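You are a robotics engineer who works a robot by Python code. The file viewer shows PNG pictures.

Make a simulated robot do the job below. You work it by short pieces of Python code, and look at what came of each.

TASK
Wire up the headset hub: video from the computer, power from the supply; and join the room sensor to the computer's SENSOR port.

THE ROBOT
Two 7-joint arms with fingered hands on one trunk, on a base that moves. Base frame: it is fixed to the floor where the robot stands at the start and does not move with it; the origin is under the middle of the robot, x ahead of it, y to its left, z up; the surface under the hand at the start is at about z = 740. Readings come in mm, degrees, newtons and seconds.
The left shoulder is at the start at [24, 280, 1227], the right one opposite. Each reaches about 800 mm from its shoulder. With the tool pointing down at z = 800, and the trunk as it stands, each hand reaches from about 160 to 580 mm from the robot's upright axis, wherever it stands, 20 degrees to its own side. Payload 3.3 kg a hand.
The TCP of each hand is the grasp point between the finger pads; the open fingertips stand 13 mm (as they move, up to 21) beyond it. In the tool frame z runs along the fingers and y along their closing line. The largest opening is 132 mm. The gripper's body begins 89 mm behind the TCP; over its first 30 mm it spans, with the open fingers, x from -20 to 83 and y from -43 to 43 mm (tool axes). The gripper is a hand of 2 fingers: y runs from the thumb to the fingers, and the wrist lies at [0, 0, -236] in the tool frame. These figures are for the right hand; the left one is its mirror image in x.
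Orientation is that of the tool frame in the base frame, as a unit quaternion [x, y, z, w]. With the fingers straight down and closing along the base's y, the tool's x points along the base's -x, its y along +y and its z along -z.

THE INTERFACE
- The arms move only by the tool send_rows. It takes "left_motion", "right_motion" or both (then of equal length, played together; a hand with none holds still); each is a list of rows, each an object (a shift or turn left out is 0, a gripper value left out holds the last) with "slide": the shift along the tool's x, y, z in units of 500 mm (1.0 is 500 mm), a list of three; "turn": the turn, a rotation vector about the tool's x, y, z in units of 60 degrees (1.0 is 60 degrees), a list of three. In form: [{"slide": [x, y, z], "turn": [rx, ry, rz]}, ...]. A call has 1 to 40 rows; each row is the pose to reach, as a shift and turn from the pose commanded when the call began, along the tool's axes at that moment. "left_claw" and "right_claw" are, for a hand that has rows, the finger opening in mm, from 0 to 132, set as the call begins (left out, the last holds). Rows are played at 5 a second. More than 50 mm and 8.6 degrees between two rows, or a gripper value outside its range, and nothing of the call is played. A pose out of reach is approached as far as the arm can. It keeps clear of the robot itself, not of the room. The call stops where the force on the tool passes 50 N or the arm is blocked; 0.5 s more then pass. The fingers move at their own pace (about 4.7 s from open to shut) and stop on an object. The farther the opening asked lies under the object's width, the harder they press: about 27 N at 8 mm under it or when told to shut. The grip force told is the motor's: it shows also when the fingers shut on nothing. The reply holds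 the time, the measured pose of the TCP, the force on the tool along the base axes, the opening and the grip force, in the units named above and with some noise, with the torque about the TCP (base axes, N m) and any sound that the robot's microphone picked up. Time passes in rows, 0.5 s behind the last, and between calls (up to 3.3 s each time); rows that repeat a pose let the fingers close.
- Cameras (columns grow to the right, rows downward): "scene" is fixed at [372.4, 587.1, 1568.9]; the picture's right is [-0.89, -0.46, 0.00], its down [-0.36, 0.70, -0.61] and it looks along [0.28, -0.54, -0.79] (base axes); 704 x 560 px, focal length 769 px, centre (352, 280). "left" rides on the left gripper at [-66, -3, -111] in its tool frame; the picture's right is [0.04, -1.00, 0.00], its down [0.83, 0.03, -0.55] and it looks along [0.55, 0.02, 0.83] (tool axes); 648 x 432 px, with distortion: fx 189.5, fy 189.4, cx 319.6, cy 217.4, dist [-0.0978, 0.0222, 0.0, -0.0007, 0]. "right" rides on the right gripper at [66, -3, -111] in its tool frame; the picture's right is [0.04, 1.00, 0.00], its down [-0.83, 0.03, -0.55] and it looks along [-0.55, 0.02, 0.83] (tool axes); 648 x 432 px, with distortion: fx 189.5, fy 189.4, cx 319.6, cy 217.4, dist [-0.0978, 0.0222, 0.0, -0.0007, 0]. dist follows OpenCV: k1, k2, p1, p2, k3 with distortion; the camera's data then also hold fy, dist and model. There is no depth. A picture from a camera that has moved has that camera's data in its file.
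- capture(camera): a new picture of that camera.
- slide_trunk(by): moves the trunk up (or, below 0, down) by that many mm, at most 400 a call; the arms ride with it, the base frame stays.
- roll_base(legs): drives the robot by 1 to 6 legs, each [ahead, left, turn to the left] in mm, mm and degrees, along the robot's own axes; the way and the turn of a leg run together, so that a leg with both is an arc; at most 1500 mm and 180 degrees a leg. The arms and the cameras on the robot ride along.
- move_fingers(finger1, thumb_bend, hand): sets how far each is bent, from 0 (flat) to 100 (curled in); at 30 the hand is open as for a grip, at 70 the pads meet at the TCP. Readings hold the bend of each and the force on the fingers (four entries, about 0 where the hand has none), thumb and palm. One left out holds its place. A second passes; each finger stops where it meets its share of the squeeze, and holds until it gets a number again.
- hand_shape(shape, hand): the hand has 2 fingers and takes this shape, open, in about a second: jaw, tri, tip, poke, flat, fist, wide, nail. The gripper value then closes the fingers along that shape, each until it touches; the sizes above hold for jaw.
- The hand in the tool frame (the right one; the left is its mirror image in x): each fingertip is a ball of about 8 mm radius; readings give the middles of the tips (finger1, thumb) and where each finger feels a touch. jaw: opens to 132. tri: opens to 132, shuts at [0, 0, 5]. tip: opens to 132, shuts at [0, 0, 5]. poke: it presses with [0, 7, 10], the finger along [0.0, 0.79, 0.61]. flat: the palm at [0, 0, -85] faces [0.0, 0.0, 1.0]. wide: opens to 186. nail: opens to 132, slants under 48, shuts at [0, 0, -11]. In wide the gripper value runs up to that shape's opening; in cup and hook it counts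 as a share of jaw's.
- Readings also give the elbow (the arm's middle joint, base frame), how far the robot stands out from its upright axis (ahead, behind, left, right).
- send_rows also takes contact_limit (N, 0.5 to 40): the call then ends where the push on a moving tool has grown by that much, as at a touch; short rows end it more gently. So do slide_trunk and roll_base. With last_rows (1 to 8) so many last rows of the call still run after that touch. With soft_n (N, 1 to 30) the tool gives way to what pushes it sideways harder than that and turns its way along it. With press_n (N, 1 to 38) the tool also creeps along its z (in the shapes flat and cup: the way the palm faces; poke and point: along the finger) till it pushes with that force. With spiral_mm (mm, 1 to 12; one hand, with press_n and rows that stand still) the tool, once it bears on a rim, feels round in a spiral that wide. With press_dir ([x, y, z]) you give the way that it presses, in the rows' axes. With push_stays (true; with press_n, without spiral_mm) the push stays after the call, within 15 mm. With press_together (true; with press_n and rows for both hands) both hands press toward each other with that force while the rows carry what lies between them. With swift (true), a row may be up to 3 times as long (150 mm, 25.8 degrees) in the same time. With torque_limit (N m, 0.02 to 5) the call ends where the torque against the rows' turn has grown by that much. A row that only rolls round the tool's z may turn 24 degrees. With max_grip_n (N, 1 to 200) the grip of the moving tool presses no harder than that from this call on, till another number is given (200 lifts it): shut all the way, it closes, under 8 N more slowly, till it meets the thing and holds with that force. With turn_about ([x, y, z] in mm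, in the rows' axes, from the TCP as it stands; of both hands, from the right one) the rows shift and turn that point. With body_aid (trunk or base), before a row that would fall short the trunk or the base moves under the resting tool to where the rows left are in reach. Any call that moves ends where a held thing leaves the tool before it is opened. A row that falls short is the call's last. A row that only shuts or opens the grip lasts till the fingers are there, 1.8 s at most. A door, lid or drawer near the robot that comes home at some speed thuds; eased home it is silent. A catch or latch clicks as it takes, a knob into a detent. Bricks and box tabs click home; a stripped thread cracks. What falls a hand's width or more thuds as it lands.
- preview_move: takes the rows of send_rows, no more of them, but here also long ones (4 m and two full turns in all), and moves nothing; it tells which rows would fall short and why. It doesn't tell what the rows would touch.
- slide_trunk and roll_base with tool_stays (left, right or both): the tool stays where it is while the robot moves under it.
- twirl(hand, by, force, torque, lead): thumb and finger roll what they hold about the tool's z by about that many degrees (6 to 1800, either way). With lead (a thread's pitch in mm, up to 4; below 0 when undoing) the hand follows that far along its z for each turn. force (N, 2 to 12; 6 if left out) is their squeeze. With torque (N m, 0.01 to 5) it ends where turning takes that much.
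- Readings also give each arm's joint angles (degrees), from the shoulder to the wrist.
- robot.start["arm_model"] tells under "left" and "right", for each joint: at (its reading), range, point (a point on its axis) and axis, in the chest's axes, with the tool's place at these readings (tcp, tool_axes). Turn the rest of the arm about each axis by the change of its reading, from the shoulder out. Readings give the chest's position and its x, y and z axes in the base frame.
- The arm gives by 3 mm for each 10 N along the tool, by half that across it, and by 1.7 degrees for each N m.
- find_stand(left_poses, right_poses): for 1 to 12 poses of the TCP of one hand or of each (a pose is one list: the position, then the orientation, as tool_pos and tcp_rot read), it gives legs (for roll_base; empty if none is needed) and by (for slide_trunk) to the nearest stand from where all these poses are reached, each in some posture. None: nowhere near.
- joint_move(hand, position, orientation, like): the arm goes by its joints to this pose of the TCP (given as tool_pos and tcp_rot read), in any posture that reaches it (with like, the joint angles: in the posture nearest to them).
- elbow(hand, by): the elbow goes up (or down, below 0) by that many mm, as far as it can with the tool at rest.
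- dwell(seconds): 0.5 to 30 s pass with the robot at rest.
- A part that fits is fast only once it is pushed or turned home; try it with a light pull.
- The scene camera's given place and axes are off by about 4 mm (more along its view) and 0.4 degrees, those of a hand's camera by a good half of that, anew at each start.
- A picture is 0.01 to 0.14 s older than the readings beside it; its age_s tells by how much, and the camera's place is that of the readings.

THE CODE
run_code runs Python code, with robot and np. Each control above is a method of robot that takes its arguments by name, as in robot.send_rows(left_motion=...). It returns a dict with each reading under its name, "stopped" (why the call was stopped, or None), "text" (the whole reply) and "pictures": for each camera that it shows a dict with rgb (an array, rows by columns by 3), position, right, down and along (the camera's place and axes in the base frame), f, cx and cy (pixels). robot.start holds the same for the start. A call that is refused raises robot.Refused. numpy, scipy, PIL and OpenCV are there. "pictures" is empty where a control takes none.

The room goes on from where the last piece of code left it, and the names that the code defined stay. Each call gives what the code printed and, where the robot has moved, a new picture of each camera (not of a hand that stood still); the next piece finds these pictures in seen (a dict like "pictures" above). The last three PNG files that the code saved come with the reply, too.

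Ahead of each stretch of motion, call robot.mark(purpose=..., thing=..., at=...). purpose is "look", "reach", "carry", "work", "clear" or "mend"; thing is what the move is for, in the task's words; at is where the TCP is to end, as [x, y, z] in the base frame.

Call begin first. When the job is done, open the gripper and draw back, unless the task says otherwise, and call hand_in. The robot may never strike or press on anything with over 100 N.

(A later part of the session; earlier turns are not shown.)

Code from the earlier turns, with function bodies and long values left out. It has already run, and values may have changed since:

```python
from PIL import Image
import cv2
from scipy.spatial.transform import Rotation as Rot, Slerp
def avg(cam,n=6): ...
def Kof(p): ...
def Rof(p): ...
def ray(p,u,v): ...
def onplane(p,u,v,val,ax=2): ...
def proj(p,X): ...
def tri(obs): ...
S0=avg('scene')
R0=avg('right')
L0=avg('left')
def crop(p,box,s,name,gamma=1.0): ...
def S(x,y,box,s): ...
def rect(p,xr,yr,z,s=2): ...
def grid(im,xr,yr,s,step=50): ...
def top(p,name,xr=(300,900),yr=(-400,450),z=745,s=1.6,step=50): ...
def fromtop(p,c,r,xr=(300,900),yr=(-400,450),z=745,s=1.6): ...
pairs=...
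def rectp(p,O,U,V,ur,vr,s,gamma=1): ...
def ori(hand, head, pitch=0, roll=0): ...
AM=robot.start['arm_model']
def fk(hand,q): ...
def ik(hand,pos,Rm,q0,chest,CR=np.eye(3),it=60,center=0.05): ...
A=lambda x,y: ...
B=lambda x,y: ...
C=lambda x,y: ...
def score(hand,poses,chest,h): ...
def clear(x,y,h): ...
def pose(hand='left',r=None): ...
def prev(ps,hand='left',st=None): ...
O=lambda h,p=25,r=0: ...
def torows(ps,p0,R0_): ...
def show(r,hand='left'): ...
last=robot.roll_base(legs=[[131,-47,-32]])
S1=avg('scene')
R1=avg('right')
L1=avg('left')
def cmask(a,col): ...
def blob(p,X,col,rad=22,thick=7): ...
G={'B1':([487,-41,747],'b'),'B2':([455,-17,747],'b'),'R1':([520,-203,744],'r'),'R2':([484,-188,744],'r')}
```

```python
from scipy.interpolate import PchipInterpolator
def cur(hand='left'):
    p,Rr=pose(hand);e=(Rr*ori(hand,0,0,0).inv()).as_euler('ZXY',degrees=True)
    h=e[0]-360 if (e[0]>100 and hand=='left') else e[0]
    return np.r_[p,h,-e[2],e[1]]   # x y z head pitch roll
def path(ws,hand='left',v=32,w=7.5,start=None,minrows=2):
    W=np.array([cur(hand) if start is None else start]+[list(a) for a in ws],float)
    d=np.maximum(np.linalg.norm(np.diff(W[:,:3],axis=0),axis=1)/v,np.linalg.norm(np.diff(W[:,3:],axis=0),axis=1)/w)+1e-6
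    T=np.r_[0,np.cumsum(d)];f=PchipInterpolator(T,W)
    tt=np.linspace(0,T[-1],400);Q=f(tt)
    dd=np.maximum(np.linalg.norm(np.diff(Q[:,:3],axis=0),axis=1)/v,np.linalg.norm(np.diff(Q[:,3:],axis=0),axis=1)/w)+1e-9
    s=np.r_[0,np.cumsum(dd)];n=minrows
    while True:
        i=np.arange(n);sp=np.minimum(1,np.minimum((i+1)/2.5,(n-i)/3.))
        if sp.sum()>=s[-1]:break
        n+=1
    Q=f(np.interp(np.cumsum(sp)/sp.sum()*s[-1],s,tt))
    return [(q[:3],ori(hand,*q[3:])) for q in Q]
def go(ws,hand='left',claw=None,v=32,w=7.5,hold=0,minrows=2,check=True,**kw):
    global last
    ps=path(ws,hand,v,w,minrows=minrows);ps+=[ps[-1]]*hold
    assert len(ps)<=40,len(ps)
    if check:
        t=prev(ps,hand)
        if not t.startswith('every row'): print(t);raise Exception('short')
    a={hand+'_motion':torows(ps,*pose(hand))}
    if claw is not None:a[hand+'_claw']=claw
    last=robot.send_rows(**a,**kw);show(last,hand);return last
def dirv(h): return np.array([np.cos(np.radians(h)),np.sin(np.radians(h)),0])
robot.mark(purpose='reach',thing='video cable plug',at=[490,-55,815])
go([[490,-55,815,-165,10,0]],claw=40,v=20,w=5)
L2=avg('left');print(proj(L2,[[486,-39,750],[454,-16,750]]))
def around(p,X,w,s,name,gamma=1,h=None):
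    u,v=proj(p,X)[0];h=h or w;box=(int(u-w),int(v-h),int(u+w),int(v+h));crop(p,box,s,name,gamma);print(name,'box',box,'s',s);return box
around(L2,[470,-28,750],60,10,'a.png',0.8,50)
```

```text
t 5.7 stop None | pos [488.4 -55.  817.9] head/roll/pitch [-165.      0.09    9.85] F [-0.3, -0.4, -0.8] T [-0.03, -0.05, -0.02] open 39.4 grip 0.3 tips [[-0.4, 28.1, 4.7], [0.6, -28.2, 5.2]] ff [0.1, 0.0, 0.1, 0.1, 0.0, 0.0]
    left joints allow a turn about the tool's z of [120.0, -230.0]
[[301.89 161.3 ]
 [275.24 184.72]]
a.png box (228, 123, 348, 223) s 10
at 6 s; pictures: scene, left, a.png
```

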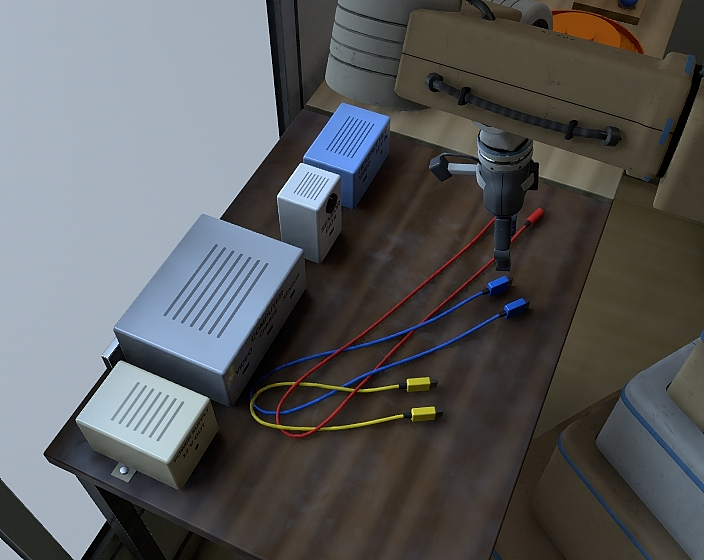

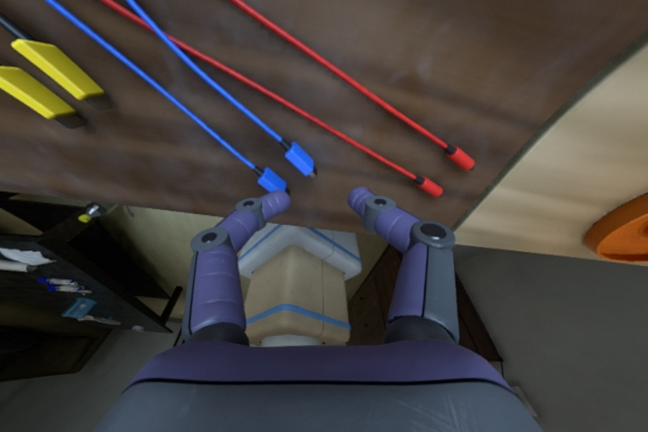

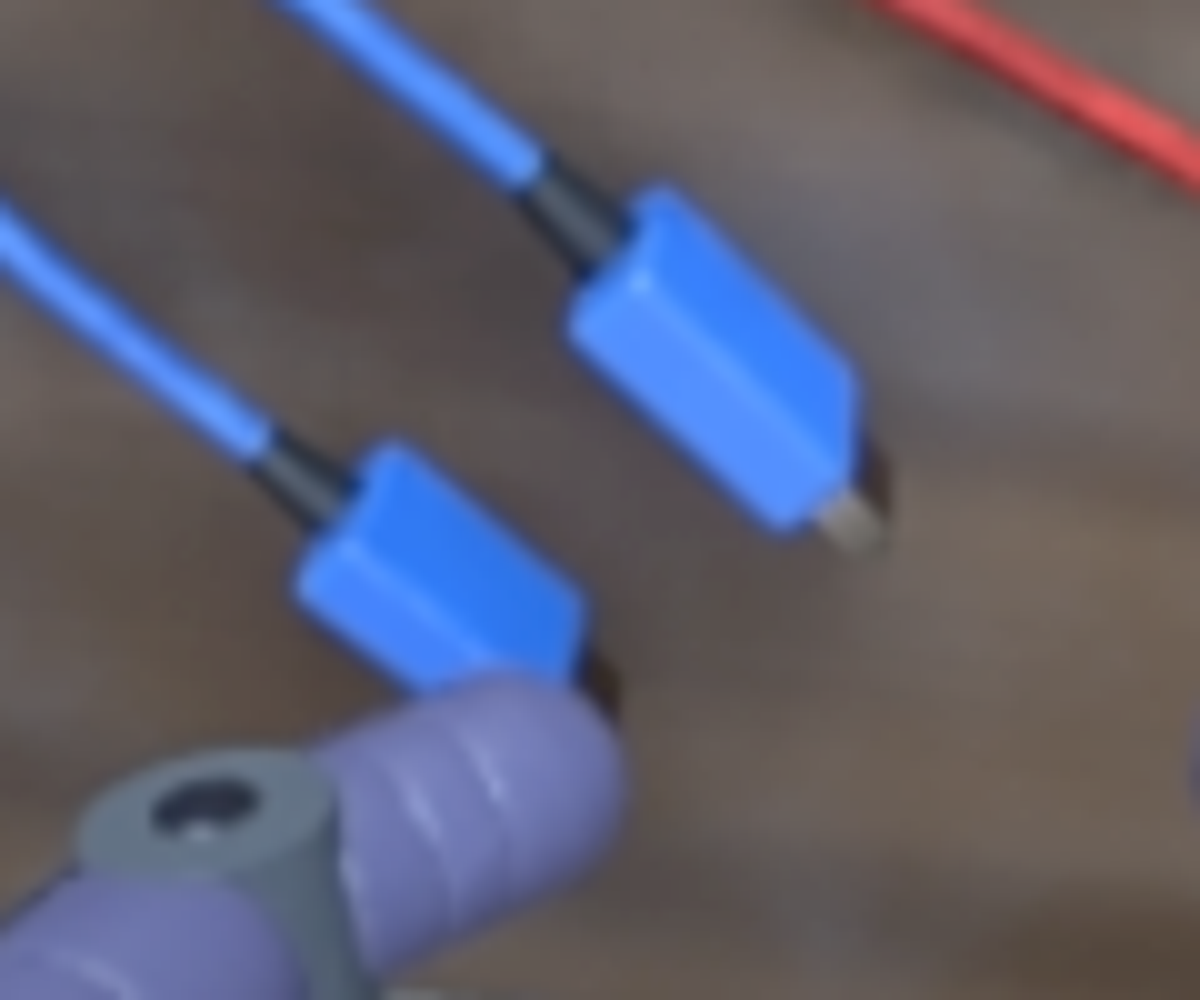

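```python
from scipy.optimize import least_squares
from scipy.spatial import ConvexHull
from scipy import ndimage as ndi
def Rp(h,pi=0,ro=0): return Rot.from_euler('ZYX',[h,-pi,ro],degrees=True)  # plug frame: x to tip, y width, z thickness; pi>0 nose up
def boxpts(x0,x1,w,t): return np.array([[x,y*w/2,z*t/2] for x in (x0,x1) for y in (-1,1) for z in (-1,1)])
ED=[(0,1),(0,2),(1,3),(2,3),(4,5),(4,6),(5,7),(6,7),(0,4),(1,5),(2,6),(3,7)]
def overlay(p,X,w,s,name,boxes=(),pts=(),gamma=0.8,h=None,lines=(),ret=False):
    u,v=proj(p,X)[0];h=h or w;box=(int(u-w),int(v-h),int(u-w)+2*w,int(v-h)+2*h)
    a=(255*(p['rgb']/255.)**gamma).astype(np.uint8)
    im=np.array(Image.fromarray(a).crop(box).resize((2*w*s,2*h*s),Image.BICUBIC))
    f=lambda X:((proj(p,X)+.5-box[:2])*s).round().astype(int)
    for B_ in boxes:
        q=f(B_)
        for i,j in ED: cv2.line(im,tuple(q[i].tolist()),tuple(q[j].tolist()),(0,255,0),1,cv2.LINE_AA)
    for l in lines: cv2.polylines(im,[f(l).astype(np.int32)],False,(255,0,255),1,cv2.LINE_AA)
    for X_ in pts: cv2.circle(im,tuple(f(X_)[0].tolist()),3,(255,255,0),-1)
    if ret: return im
    Image.fromarray(im).save(name);print(name,box,s);return box
# hand-picked corners of B1's upper face and one lower edge in L2
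b=(228,123)
cs={'top_back_far':(562,325),'top_back_near':(640,275),'top_front_far':(782,541),'top_front_near':(851,484),'bot_back_near':(662,177),'bot_front_near':(862,378)}
for zt in (758,761):
    X={k:onplane(L2,*S(*v,b,10),zt if k.startswith('top') else zt-21) for k,v in cs.items()}
    print(X); print(np.linalg.norm(X['top_back_far']-X['top_front_far']),np.linalg.norm(X['top_back_far']-X['top_back_near']))
def cscore(a,col):
    a=a.astype(float);r,g,b=a[...,0],a[...,1],a[...,2]
    return {'b':b-r,'r':r-g,'y':(r+g)/2-b}[col]
def contour(p,X,col,rad=24,frac=0.5,thick=7,s=4,thr=None):
    uv=proj(p,X)[0];sc=p['f']/((np.array(X)-p['position'])@p['along'])
    w=int(rad*sc*1.3)+3;u0,v0=int(uv[0])-w,int(uv[1])-w
    a=np.array(Image.fromarray(p['rgb']).crop((u0,v0,u0+2*w,v0+2*w)).resize((2*w*s,2*w*s),Image.BICUBIC))
    c=cscore(a,col);k=int(3*sc*s);fg=np.median(c[w*s-k:w*s+k,w*s-k:w*s+k]);bg=np.median(c)
    m=(c>(thr or bg+frac*(fg-bg))).astype(np.uint8)
    n,lab,st,ce=cv2.connectedComponentsWithStats(m);i=1+np.argmin(np.linalg.norm(ce[1:]-w*s,axis=1)+1e4*(st[1:,4]<(6*sc*s)**2))
    ct=max(cv2.findContours((lab==i).astype(np.uint8),cv2.RETR_EXTERNAL,cv2.CHAIN_APPROX_NONE)[0],key=len)[:,0,:]
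    ct=ct[::max(1,len(ct)//80)]
    return (ct+.5)/s-.5+[u0,v0]
SPH=np.array([[a,b_,c] for a in (0,1) for b_ in (0,1) for c in (0,1) if a+b_+c],float);SPH/=np.linalg.norm(SPH,axis=1)[:,None]
def rbox(L,W,T,r=1.2):
    c=boxpts(-L/2+r,L/2-r,W-2*r,T-2*r);return np.vstack([q+r*SPH*np.sign(q) for q in c])
def hulld(p,P3,ct):
    e=ConvexHull(proj(p,P3)).equations;return (ct@e[:,:2].T+e[:,2]).max(1)
views=[L2,L1,L0,R0,R1,S1]
cts=[contour(p,[486,-39,750] if p is not S1 else onplane(S1,497.3,285.3,750),'b') for p in views]
def f(x):
    P3=Rp(*x[3:6]).apply(rbox(*x[6:9]))+x[:3];off=x[9:].reshape(-1,2)
    return np.concatenate([hulld(p,P3,c-o) for p,c,o in zip(views,cts,off)]+[off[:-1].ravel()*1.0,[x[4]*.3]])
r=least_squares(f,[486,-39,750,-128,0,90,30,21,11]+[0]*10+[3,-11],loss='soft_l1',f_scale=0.3);print(r.x)
x=r.x;overlay(L2,x[:3],30,14,'a.png',[Rp(*x[3:6]).apply(boxpts(-x[6]/2,x[6]/2,*x[7:9]))+x[:3],Rp(*x[3:6]).apply(boxpts(x[6]/2,x[6]/2+9,14,4.5))+x[:3]])
```

```text
{'top_back_far': array([492.8 , -22.14, 758.  ]), 'top_back_near': array([498.84, -28.31, 758.  ]), 'top_front_far': array([475.08, -44.97, 758.  ]), 'top_front_near': array([482.53, -50.22, 758.  ]), 'bot_back_near': array([499.42, -28.13, 737.  ]), 'bot_front_near': array([482.97, -50.86, 737.  ])}
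28.89931232788775 8.63389619708297
{'top_back_far': array([494.29, -22.4 , 761.  ]), 'top_back_near': array([500.22, -28.45, 761.  ]), 'top_front_far': array([476.91, -44.79, 761.  ]), 'top_front_near': array([484.21, -49.95, 761.  ]), 'bot_back_near': array([500.62, -28.26, 740.  ]), 'bot_front_near': array([484.45, -50.61, 740.  ])}
28.35059120773797 8.469961459163663
[ 500.8   -43.71  772.4  -125.01    2.45   98.04   24.52   16.32    8.38
   -8.83   -0.24    3.5     3.21  -19.16   17.9     0.2    -9.06   -7.62
   -9.32    9.51    2.4 ]
a.png (278, 128, 338, 188) 14
at 6 s; pictures: a.png
```

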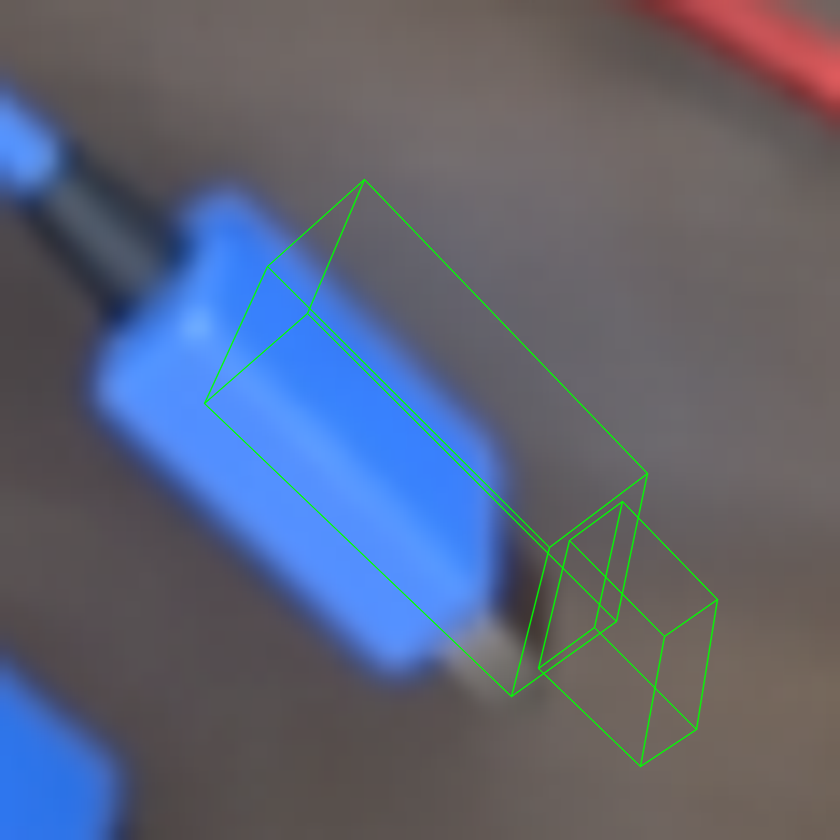

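```python
def rob(e,c=0.4): return np.sign(e)*c*np.sqrt(np.log1p((e/c)**2))
def fitmulti(views,X0,col,h0,dims,ro0=90):
    cts=[]
    for p in views:
        X=X0
        if 'dist' not in p: X=onplane(p,*(proj(p,X0)[0]+[3,-11.5]),X0[2])
        cts.append(contour(p,X,col))
    def f(x):
        P3=Rp(*x[3:6]).apply(rbox(*x[6:9]))+x[:3];off=x[9:].reshape(-1,2)
        return np.concatenate([rob(hulld(p,P3,c-o)) for p,c,o in zip(views,cts,off)]+[np.concatenate([o*(0.7 if 'dist' in p else 0) for p,o in zip(views,off)]),[x[4]*.3]])
    o0=np.concatenate([[0,0] if 'dist' in p else [3,-11.5] for p in views])
    return least_squares(f,np.r_[X0,h0,0,ro0,dims,o0]).x
x=fitmulti([L2,L1,L0,R0,R1,S1],[486,-39,750],'b',-128,[30,21,10]);print(x)
overlay(L2,x[:3],30,14,'a.png',[Rp(*x[3:6]).apply(boxpts(-x[6]/2,x[6]/2,*x[7:9]))+x[:3],Rp(*x[3:6]).apply(boxpts(x[6]/2,x[6]/2+9,14,4.5))+x[:3]])
print(fitmulti([L1,L0,R0,R1,S1],[454,-16,750],'b',-128,[30,21,10]))
print(fitmulti([L0,R0,S1],[521,141,748],'y',-148,[28,17,9]))
print(fitmulti([L0,R0,S1],[498,175,748],'y',-148,[28,17,9]))
```

```text
[ 487.96  -38.21  750.11 -126.05    0.9    91.26   27.18   25.09    8.13
   -1.04   -0.58    0.95    0.09    0.58    0.87   -0.81    0.3    -1.21
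   -1.27    3.84  -11.05]
a.png (271, 129, 331, 189) 14
[ 455.44  -17.49  751.89 -126.48    0.73   99.95   26.79   16.79    8.6
   -0.31    0.47   -0.08   -0.6     0.32   -0.37   -0.85   -1.96    3.11
  -10.94]
[ 521.32  142.83  744.65 -146.9     0.5   100.62   26.54    7.73   11.21
    0.11   -0.23    0.18   -0.56    5.66  -12.98]
[ 499.79  176.71  743.1  -146.75    0.89  126.82   26.43   12.93    6.88
    0.15   -0.23    0.32   -0.7     6.1   -15.33]
at 6 s; pictures: a.png
```

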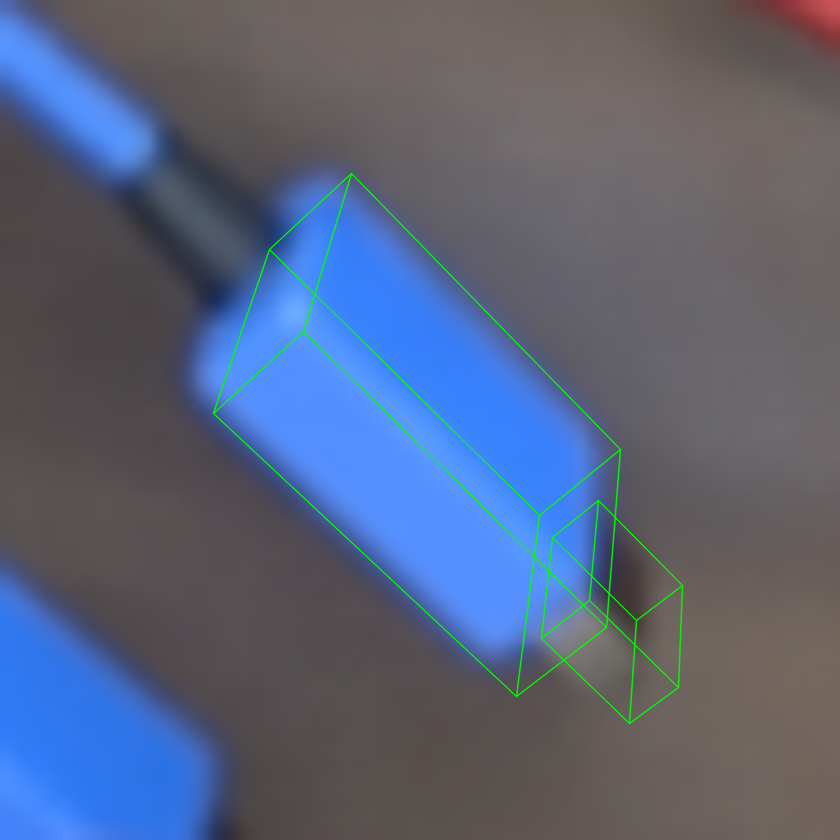

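```python
def ball2tcp(Bc,h,pi,ro=0): return np.array(Bc,float)-ori('left',h,pi,ro).apply([0,0,5])
def W(Bc,h,pi=20,ro=0): return [*ball2tcp(Bc,h,pi,ro),h,pi,ro]
def ball():
    p,Rr=pose();return p+Rr.apply(np.mean(last['left_fingertips'],0))
# finger joints in the tool frame
p_,R_=pose()
for n,(u,v,xx) in {'dip':(249.5,203.5,-9.5),'pip':(209,238,-11),'tip':(279,201,0)}.items():
    o=R_.inv().apply(L2['position']-p_);d=R_.inv().apply(ray(L2,u,v));print(n,o+d*(xx-o[0])/d[0])
c=np.array([455,-17,750.]);h=-126.5;n=dirv(h+90)
tgt=c-7*n-1*dirv(h)+[0,0,30]
robot.mark(purpose='reach',thing='video cable plug',at=W(tgt,h)[:3])
go([W(tgt,h)],claw=30,w=7)
L3=avg('left')
bx=lambda c,h,pi,ro,L,Wd,T:Rp(h,pi,ro).apply(boxpts(-L/2,L/2,Wd,T))+c
overlay(L3,c+10*n,60,10,'a.png',[bx(c,h,0,90,28,21,10),bx([487.5,-38.5,750],h,0,90,28,21,10)],h=45)
```

```text
dip [-9.5  44.81 -5.67]
pip [-11.    53.79 -41.86]
tip [ 0.   30.48 13.76]
t 7.7 stop None | pos [450.2 -11.4 783.5] head/roll/pitch [-126.68   -0.09   20.19] F [0.6, -0.4, -0.2] T [-0.02, -0.01, -0.01] open 28.6 grip 0.0 tips [[0.0, 22.8, 4.6], [-0.8, -23.5, 4.7]] ff [0.1, 0.1, 0.0, 0.0, 0.0, 0.0]
    left joints allow a turn about the tool's z of [130.0, -210.0]
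a.png (281, 130, 401, 220) 10
at 8 s; pictures: scene, left, a.png
```

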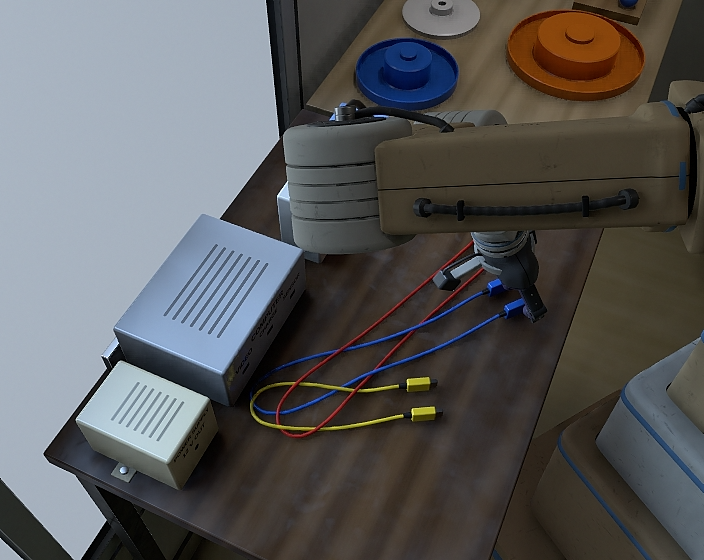

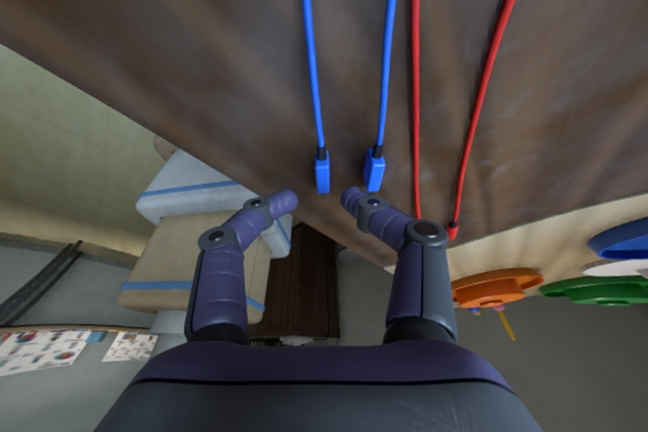

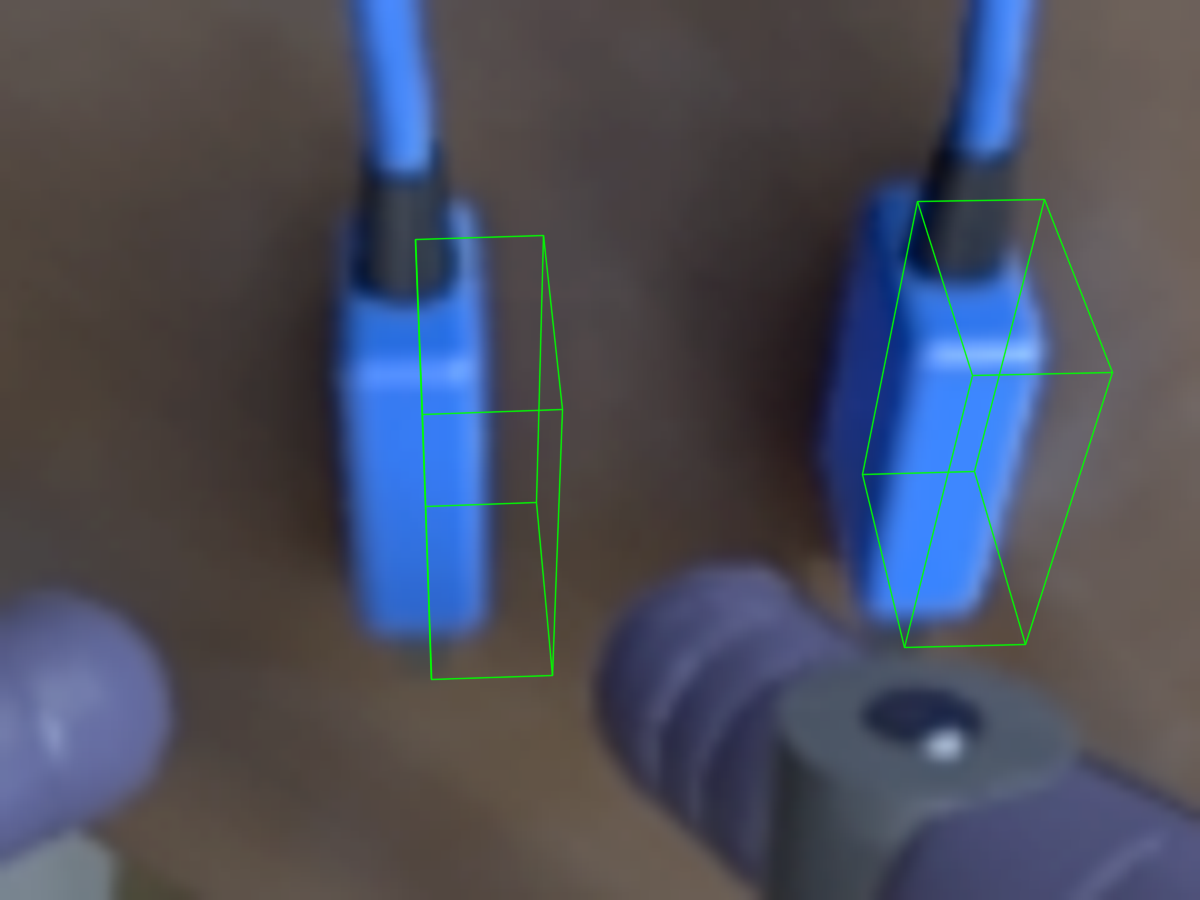

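```python
def circ(p,Cn,r):
    d=np.array(Cn)-p['position'];d/=np.linalg.norm(d);a=np.cross(d,[0,0.1,1]);a/=np.linalg.norm(a);b=np.cross(d,a)
    t=np.linspace(0,2*np.pi,40)[:,None];return Cn+r*(np.cos(t)*a+np.sin(t)*b)
p_,R_=pose()
print(R_.inv().apply(L3['position']-p_),R_.inv().apply(Rof(L3)))
tips=[p_+R_.apply(t) for t in last['left_fingertips']]
overlay(L3,p_,100,7,'a.png',lines=[circ(L3,t,8) for t in tips],pts=tips,h=45)
p0,R0_=pose('left',robot.start)
tips=[p0+R0_.apply(t) for t in robot.start['left_fingertips']]
overlay(L0,p0,160,4,'b.png',lines=[circ(L0,t,8) for t in tips],pts=tips,h=45)
S3=avg('scene');crop(S3,(470,260,570,340),10,'c.png',0.6)
for i in range(5):
    r=robot.capture(camera='left');print(r['pictures']['left']['position'],r['pictures']['left']['along'],r.get('left_tool_pos'))
print(r['text'])
```

```text
[ -66.08   -1.69 -112.52] [[ 0.04 -1.   -0.  ]
 [ 0.83  0.03 -0.55]
 [ 0.55  0.02  0.83]]
a.png (220, 162, 420, 252) 7
b.png (161, 162, 481, 252) 4
[511.9  68.4 866.3] [-0.5  -0.63 -0.59] None
[511.9  68.4 866.3] [-0.5  -0.63 -0.59] None
[511.9  68.4 866.3] [-0.5  -0.63 -0.59] None
[511.9  68.4 866.3] [-0.5  -0.63 -0.59] None
[511.9  68.4 866.3] [-0.5  -0.63 -0.59] None
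taken
at 8 s; pictures: a.png, b.png, c.png
```

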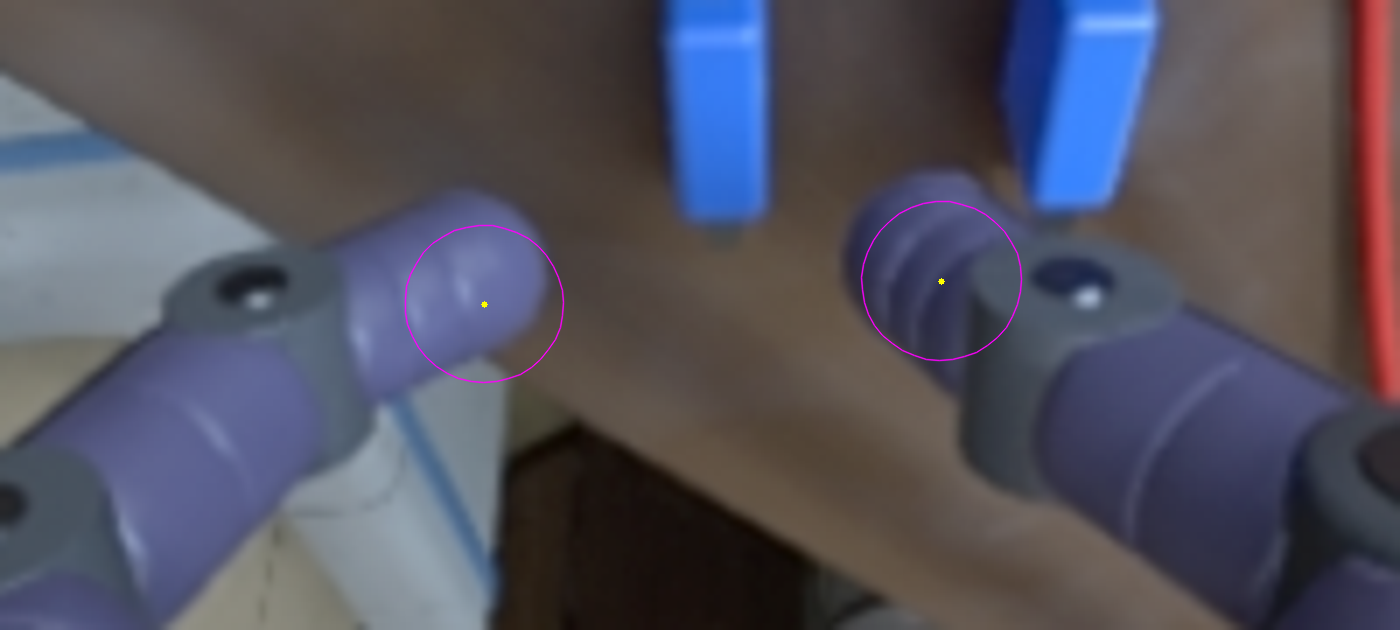

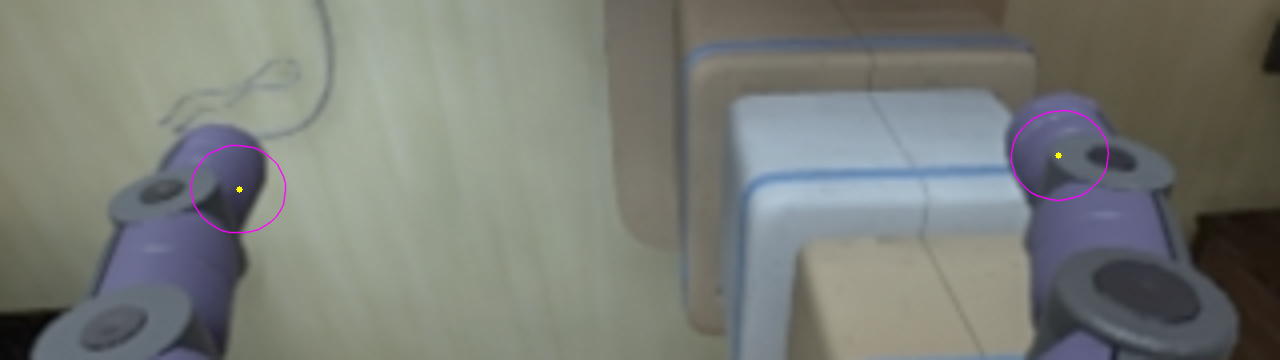

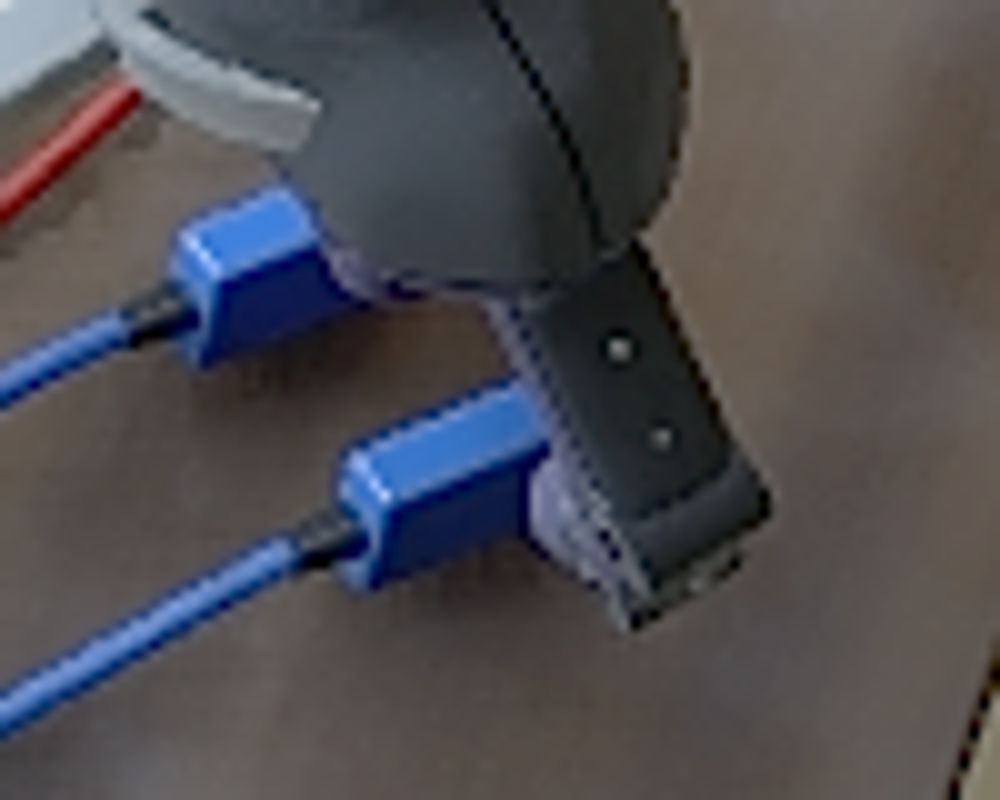

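```python
CAL={'left':np.zeros(6),'right':np.zeros(6),'scene':np.zeros(6)}
def fix(p,d):
    raw=p.get('raw',p);q=dict(raw);q['raw']=raw;M=Rof(raw)
    q['position']=raw['position']+M.T@d[:3];M2=Rot.from_rotvec(d[3:6],degrees=True).as_matrix()@M
    q['right'],q['down'],q['along']=M2;q['cx']=raw['cx']-.5;q['cy']=raw['cy']-.5
    return q
def centre_obs(p,X,col,h,ro,dims,off0=(0,0)):
    Xg=onplane(p,*(proj(p,X)[0]+off0),X[2]);ct=contour(p,Xg,col)
    sh=rbox(*dims) if len(dims)==3 else cyl(*dims)
    r=least_squares(lambda x:rob(hulld(p,Rp(x[2],0,ro).apply(sh*x[3])+[x[0],x[1],X[2]],ct),1.0),[Xg[0],Xg[1],h,1]).x
    return proj(p,[r[0],r[1],X[2]])[0],r[2:]
def cyl(L,D): t=np.linspace(0,2*np.pi,24,endpoint=False);return np.vstack([np.c_[np.full(24,x),r*np.cos(t),r*np.sin(t)] for x,r in((-L/2,D/2-.7),(-L/2+.7,D/2),(L/2-.7,D/2),(L/2,D/2-.7))])
PL={'B1':([487.5,-38.5,750],'b',-126,90,(28,21,10)),'B2':([455,-16.5,750],'b',-126,90,(28,21,10)),'R1':([520,-201,746],'r',-104,0,(28,13)),'R2':([483,-187,746],'r',-104,0,(28,13)),'Y1':([521,141,748],'y',-147,90,(27,16,9)),'Y2':([498,175,748],'y',-147,90,(27,16,9))}
VW=[('left',L0,['B1','B2','R2','Y1','Y2'],(0,0)),('left',L1,['B1','B2','R1','R2'],(0,0)),('left',L2,['B1','R1','R2'],(0,0)),('left',L3,['B1','B2'],(-6,-3)),('right',R0,['B1','B2','R1','R2','Y1','Y2'],(0,0)),('right',R1,['B1','B2','R1','R2'],(0,0)),('scene',S1,list(PL),(3,-11.5))]
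OBS=[]
for cam,p,ks,o in VW:
    for k in ks:
        uv,ex=centre_obs(p,*PL[k],off0=o);OBS.append((cam,p,k,uv,0.3));print(cam,k,uv-proj(p,PL[k][0])[0],ex)
for k in ['pc_sensor','pc_charge','se_data','hub_video','hub_12']:
    a,b=pairs[k];OBS.append(('scene',S0,k,np.array(fromtop(S0,*a)[1:]),0.4));OBS.append(('right',R0,k,np.array(fromtop(R0,*b)[1:]),0.4))
TIPS=[(L3,p_+R_.apply([0,22.8,5]),S(467,268,(220,162),7)),(L3,p_+R_.apply([0,-23.4,5]),S(922,250,(220,162),7)),(L0,p0+R0_.apply([0,74,5]),S(217,170,(161,162),4)),(L0,p0+R0_.apply([0,-74.6,5]),S(1055,139,(161,162),4))]
def bundle(verbose=True):
    names=sorted({o[2] for o in OBS});X0=[tri([(o[1],*o[3]) for o in OBS if o[2]==k])[0] for k in names]
    def f(x):
        D=dict(zip(CAL,x[:18].reshape(3,6)));X=dict(zip(names,x[18:].reshape(-1,3)))
        e=[(proj(fix(p,D[c]),X[k])[0]-uv)/np.hypot(sg,0.4*p['f']/np.linalg.norm(X[k]-p['position'])*(c!='scene')) for c,p,k,uv,sg in OBS]
        e+=[(proj(fix(p,D['left']),T)[0]-uv)/1.2 for p,T,uv in TIPS]
        e+=[D[c]/(np.array([4,4,5,.4,.4,.4])*(1 if c=='scene' else .6)) for c in D]
        return np.concatenate(e)
    r=least_squares(f,np.r_[np.zeros(18),np.ravel(X0)])
    for c,d in zip(CAL,r.x[:18].reshape(3,6)):CAL[c]=d
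    X=dict(zip(names,r.x[18:].reshape(-1,3)))
    if verbose:
        print(CAL,r.cost,len(r.fun));[print(k,v) for k,v in X.items()];print(r.fun.round(1))
    return X
PT=bundle()
```

```text
left B1 [0.64 0.24] [-126.28    0.97]
left B2 [ 0.74 -0.59] [-129.97    0.84]
left R2 [ 1.12 -1.68] [-106.37    0.83]
left Y1 [-1.53  0.46] [-146.01    0.94]
left Y2 [-1.24 -0.63] [-146.28    0.95]
left B1 [0.7  0.04] [-125.9     0.98]
left B2 [-0.08  0.41] [-126.27    0.97]
left R1 [-3.26  0.39] [-105.68    0.92]
left R2 [-1.3   0.09] [-106.15    0.92]
left B1 [-1.77 -1.25] [-125.71    0.98]
left R1 [-1.71 -5.09] [-106.2     0.88]
left R2 [-0.78 -2.52] [-106.59    0.86]
left B1 [-4.34 -1.67] [-126.04    0.98]
left B2 [-6.34 -3.02] [-126.23    0.93]
right B1 [-1.41 -0.31] [-123.21    0.81]
right B2 [-0.52 -0.5 ] [-123.79    0.81]
right R1 [0.78 0.41] [-105.85    0.91]
right R2 [-0.42 -0.11] [-104.5     0.95]
right Y1 [ 0.18 -1.28] [-150.1     0.91]
right Y2 [-0.27 -1.1 ] [-148.19    0.92]
right B1 [-1.09 -1.17] [-127.01    0.86]
right B2 [-0.08 -1.57] [-125.55    0.86]
right R1 [ 2.06 -1.18] [-106.08    0.82]
right R2 [ 0.79 -1.21] [-106.23    0.84]
scene B1 [  3.38 -13.76] [-133.71    0.75]
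scene B2 [  3.01 -12.82] [-134.03    0.75]
scene R1 [  0.24 -10.36] [-107.31    0.82]
scene R2 [  1.92 -11.29] [-107.26    0.81]
scene Y1 [  4.5  -10.16] [-147.06    0.93]
scene Y2 [  3.8  -11.15] [-146.63    0.92]
{'left': array([ 1.97,  4.16,  4.84, -0.54,  0.17,  0.25]), 'right': array([ 0.35, -2.05,  1.6 , -0.02, -0.15, -0.06]), 'scene': array([-1.88,  4.55, -0.1 ,  0.65,  0.04, -0.14])} 41.61510703740004 106
B1 [484.39 -39.33 750.89]
B2 [452.43 -15.85 751.48]
R1 [ 520.01 -194.96  746.97]
R2 [ 481.67 -184.11  746.63]
Y1 [516.76 142.91 747.44]
Y2 [495.04 176.23 747.  ]
hub_12 [ 723.06 -175.8   771.17]
hub_video [ 719.59 -115.13  771.73]
pc_charge [706.62 171.02 768.98]
pc_sensor [710.18 110.51 769.33]
se_data [714.22  -4.86 770.82]
[ 1.8 -1.5 -0.8  0.1 -0.2 -0.6 -0.5  1.3 -0.1  1.1 -0.9 -0.7 -1.1 -0.3
  0.3 -1.   0.5 -0.6 -0.3  0.5 -1.6  1.2 -2.   1.4  1.6 -0.4  2.2  0.2
  0.5 -1.6  0.1 -0.5  0.8  0.4  0.8 -0.1 -0.  -0.2  0.   0.2  0.  -0.2
  0.5 -0.3 -0.8  0.6 -1.4  0.5  2.   2.5  1.1  0.4 -0.9 -0.8 -0.9 -1.
 -1.  -1.  -0.7 -0.5  0.2  0.3 -0.3  0.7  0.1  0.2 -0.2  0.4  0.1  0.1
 -0.1  0.3  0.1  0.1 -0.1  0.3  0.   0.  -0.   0.  -1.  -0.4  0.8 -0.
 -0.4 -0.9  1.6 -0.2  0.8  1.7  1.6 -2.3  0.7  1.1  0.1 -0.9  0.5 -0.1
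 -0.6 -0.3 -0.5  1.1 -0.   1.6  0.1 -0.3]
at 8 s; pictures: none, as the robot has not moved
```

```python
def look(cam='left',n=6): return fix(avg(cam,n),CAL[cam])
def locate(p,X,col,h,ro,dims,free_roll=False,**kw):
    ct=contour(p,X,col,**kw);sh=rbox(*dims) if len(dims)==3 else cyl(*dims)
    x=np.array([X[0],X[1],h,1,ro],float)
    for c in (3,1,0.5):
        r=least_squares(lambda x:np.r_[rob(hulld(p,Rp(x[2],0,x[4]).apply(sh*x[3])+[x[0],x[1],X[2]],ct),c),(x[4]-ro)*(0.02 if free_roll else 5)],x);x=r.x
    print('located',x,'cost',round(r.cost,1));return np.array([x[0],x[1],X[2]]),x[2]
TZ=740
L3c=fix(L3,CAL['left'])
c,h=locate(L3c,[452.4,-15.9,TZ+10.5],'b',-126,90,(28,21,10));n=dirv(h+90);a=dirv(h)
c0=np.array([c[0],c[1],TZ]);Z=np.array([0,0,1.])
print((ball()-c0)@n,(ball()-c0)@a)
ws=[W(c0-7*n-a+23*Z,h),W(c0-10*n-a+18.5*Z,h),W(c0-25*n-a+19.5*Z,h)]
robot.mark(purpose='work',thing='video cable plug',at=ws[-1][:3])
go(ws,v=6)
L4=look();overlay(L4,c-10*n,70,8,'a.png',[bx(c0-15.5*n+5*Z,h,0,0,28,21,10)],h=50)
```

```text
located [ 451.36  -15.71 -126.09    0.93   89.99] cost 8.2
-3.139272429518161 -1.566393390636881
t 9.6 stop None | pos [432.4   2.5 764.8] head/roll/pitch [-126.21   -0.06   19.72] F [0.5, -0.7, -0.1] T [0.0, 0.02, 0.02] open 28.6 grip 0.0 tips [[0.0, 22.8, 4.6], [-0.8, -23.5, 4.7]] ff [0.0, 0.0, 0.0, 0.0, 0.0, 0.1]
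    left joints allow a turn about the tool's z of [130.0, -210.0]
a.png (268, 142, 408, 242) 8
at 10 s; pictures: scene, left, a.png
```

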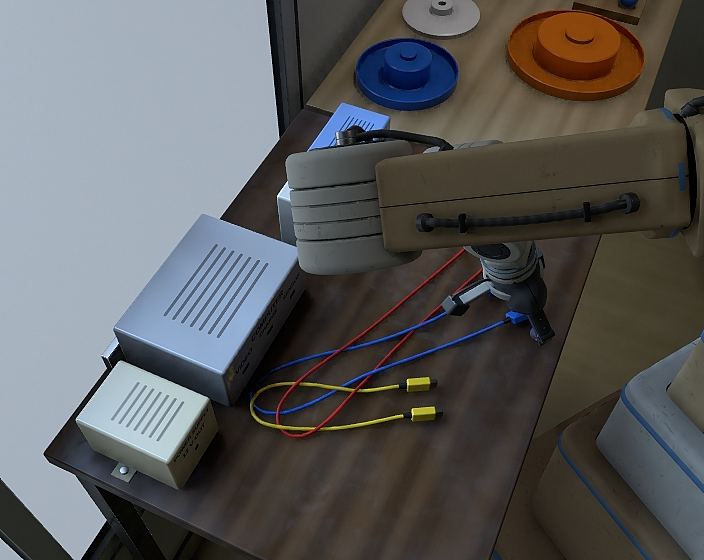

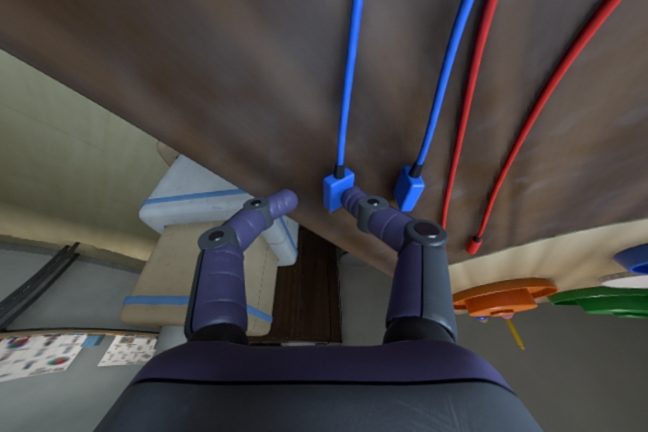

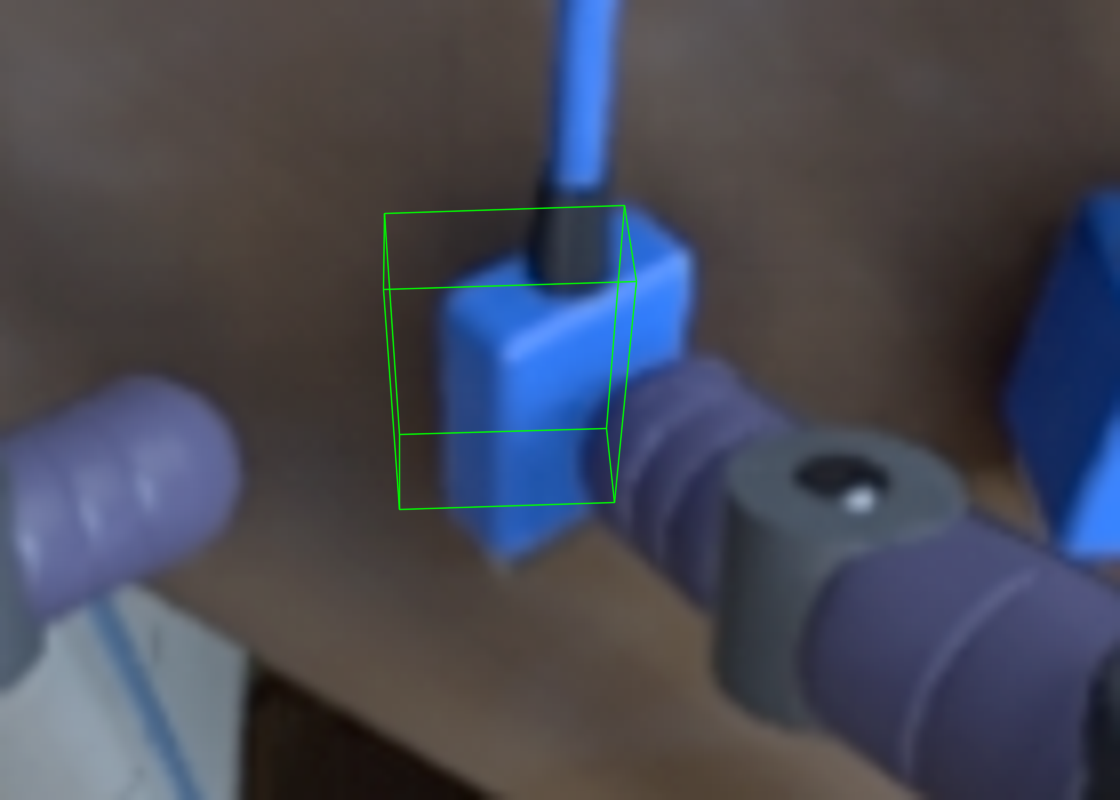

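```python
b=(268,142)
# corners (sx: back/front, sy: + is far(thumb) side, sz: top/bottom)
pc={(-1,-1,1):(503,362),(-1,1,1):(700,252),(-1,1,-1):(628,198),(-1,-1,-1):(437,293),(1,-1,1):(506,574),(1,-1,-1):(445,510)}
def f(x):
    Rr=Rp(x[2],0,x[3]);d=x[4:7];z=-Rr.apply(boxpts(-d[0]/2,d[0]/2,d[1],d[2]))[:,2].min()+TZ
    return np.concatenate([proj(L4,Rr.apply(np.array(k)*d/2)+[x[0],x[1],z])[0]-S(*v,b,8) for k,v in pc.items()])
r=least_squares(f,[443,-10,-126,-40,28,21,10]);print(r.x,r.fun)
x=r.x;Rr=Rp(x[2],0,x[3]);d=x[4:7];cc=np.array([x[0],x[1],-Rr.apply(boxpts(-d[0]/2,d[0]/2,d[1],d[2]))[:,2].min()+TZ])
p_,R_=pose();th=p_+R_.apply([0,-23.4,5]);print('thumb in plug frame',Rr.inv().apply(th-cc),'lat',(cc-c0)@n,(th-c0)@n,th[2]-TZ)
locate(L4,PT['B1'],'b',-126,90,(27,20,10),True)
locate(L3c,PT['B1'],'b',-126,90,(27,20,10),True)
S4=look('scene');crop(np.vstack([S3['rgb'][330:450,235:535],S4['rgb'][330:450,235:535]]),(0,0,300,240),4.5,'b.png',0.7)
```

```text
[ 443.63   -8.65 -125.44  -34.54   27.22   20.62    9.53] [ 0.18 -0.42  0.16  0.24 -0.05 -0.04 -0.34  0.25 -0.05 -0.13  0.1   0.13]
thumb in plug frame [-0.58  0.55 12.88] lat -10.398818658702352 -2.6504602897743346 20.067166885637334
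located [ 479.56  -43.16 -129.54    1.36  111.85] cost 27.8
located [ 484.33  -40.2  -123.62    0.97   99.31] cost 10.4
at 10 s; pictures: b.png
```

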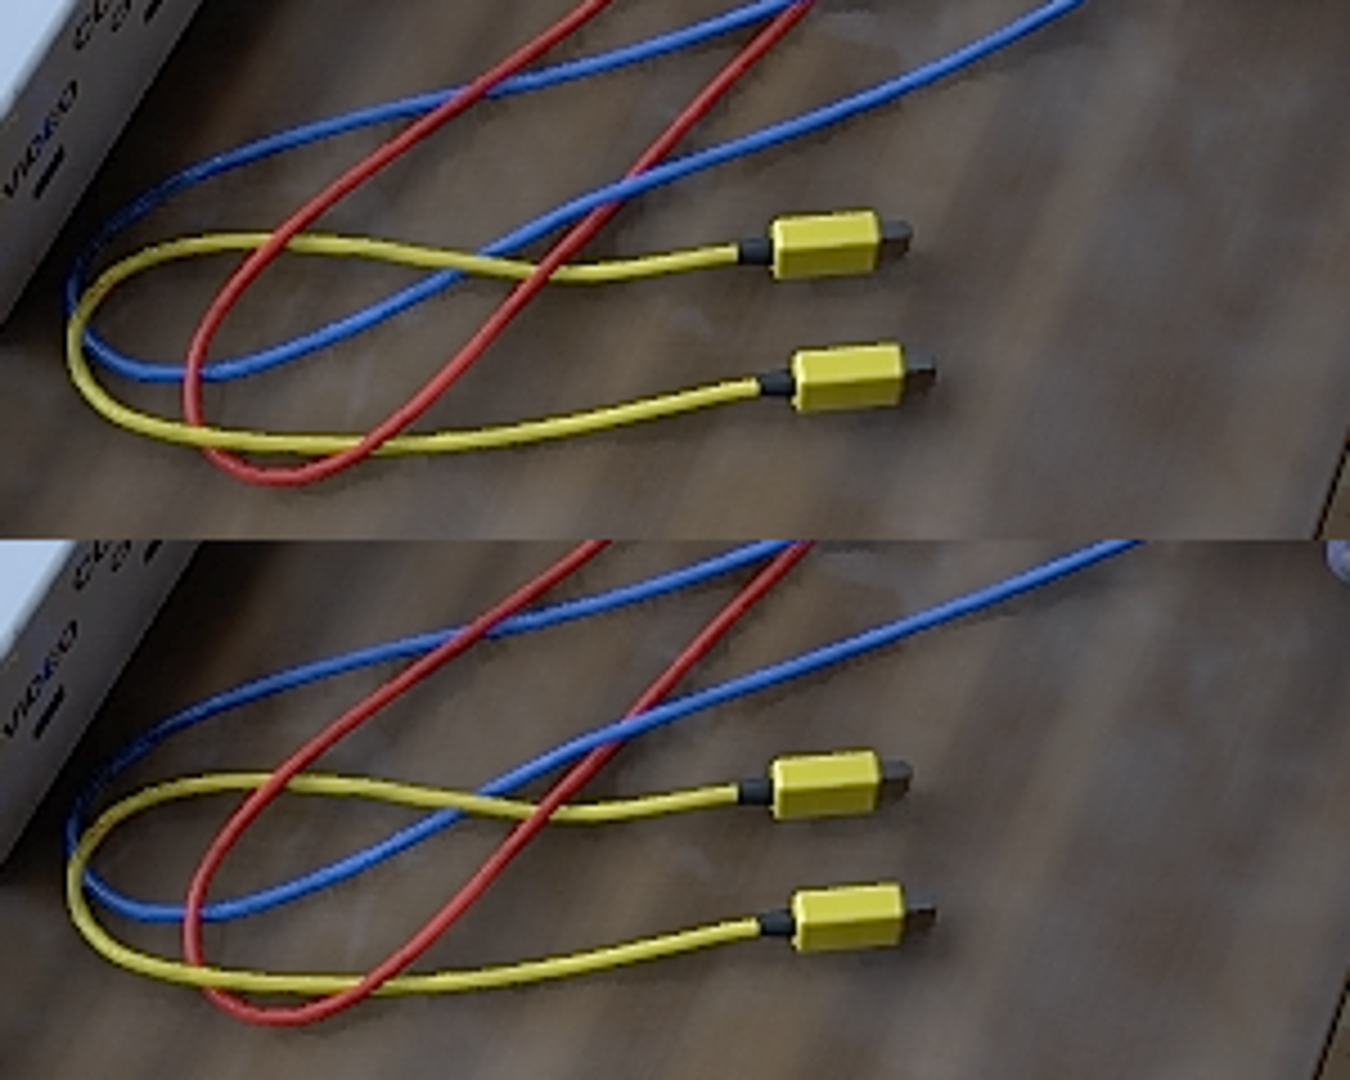

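```python
h=-125.8;n=dirv(h+90);a=dirv(h);BD=(27.2,20.6,9.5)
cb=c0+((cc-c0)@a-2)*a
ws=[W(cb-27.5*n+18.3*Z,h),W(cb-22*n+17.9*Z,h),W(cb-17.5*n+16*Z,h),W(cb-15.3*n+13*Z,h),W(cb-15*n+11*Z,h)]
robot.mark(purpose='work',thing='video cable plug',at=ws[-1][:3])
go(ws,claw=21.5,v=3.5,contact_limit=6)
L5=look();overlay(L5,c-10*n,70,8,'a.png',[bx(cb+2*a-15*n+4.75*Z,h,0,0,*BD)],h=50)
```

```text
t 11.7 stop None | pos [442.7  -5.2 755.2] head/roll/pitch [-125.84    0.23   20.04] F [0.2, 0.2, 0.9] T [0.01, -0.02, -0.01] open 21.6 grip 0.1 tips [[0.7, 19.2, 4.6], [-0.4, -19.8, 5.2]] ff [0.1, 0.0, 0.0, 0.0, 0.7, 0.0]
    left_touch [None, [-4.4, -21.3, 14.7]]
    left joints allow a turn about the tool's z of [130.0, -220.0]
a.png (251, 151, 391, 251) 8
at 12 s; pictures: scene, left, a.png
```

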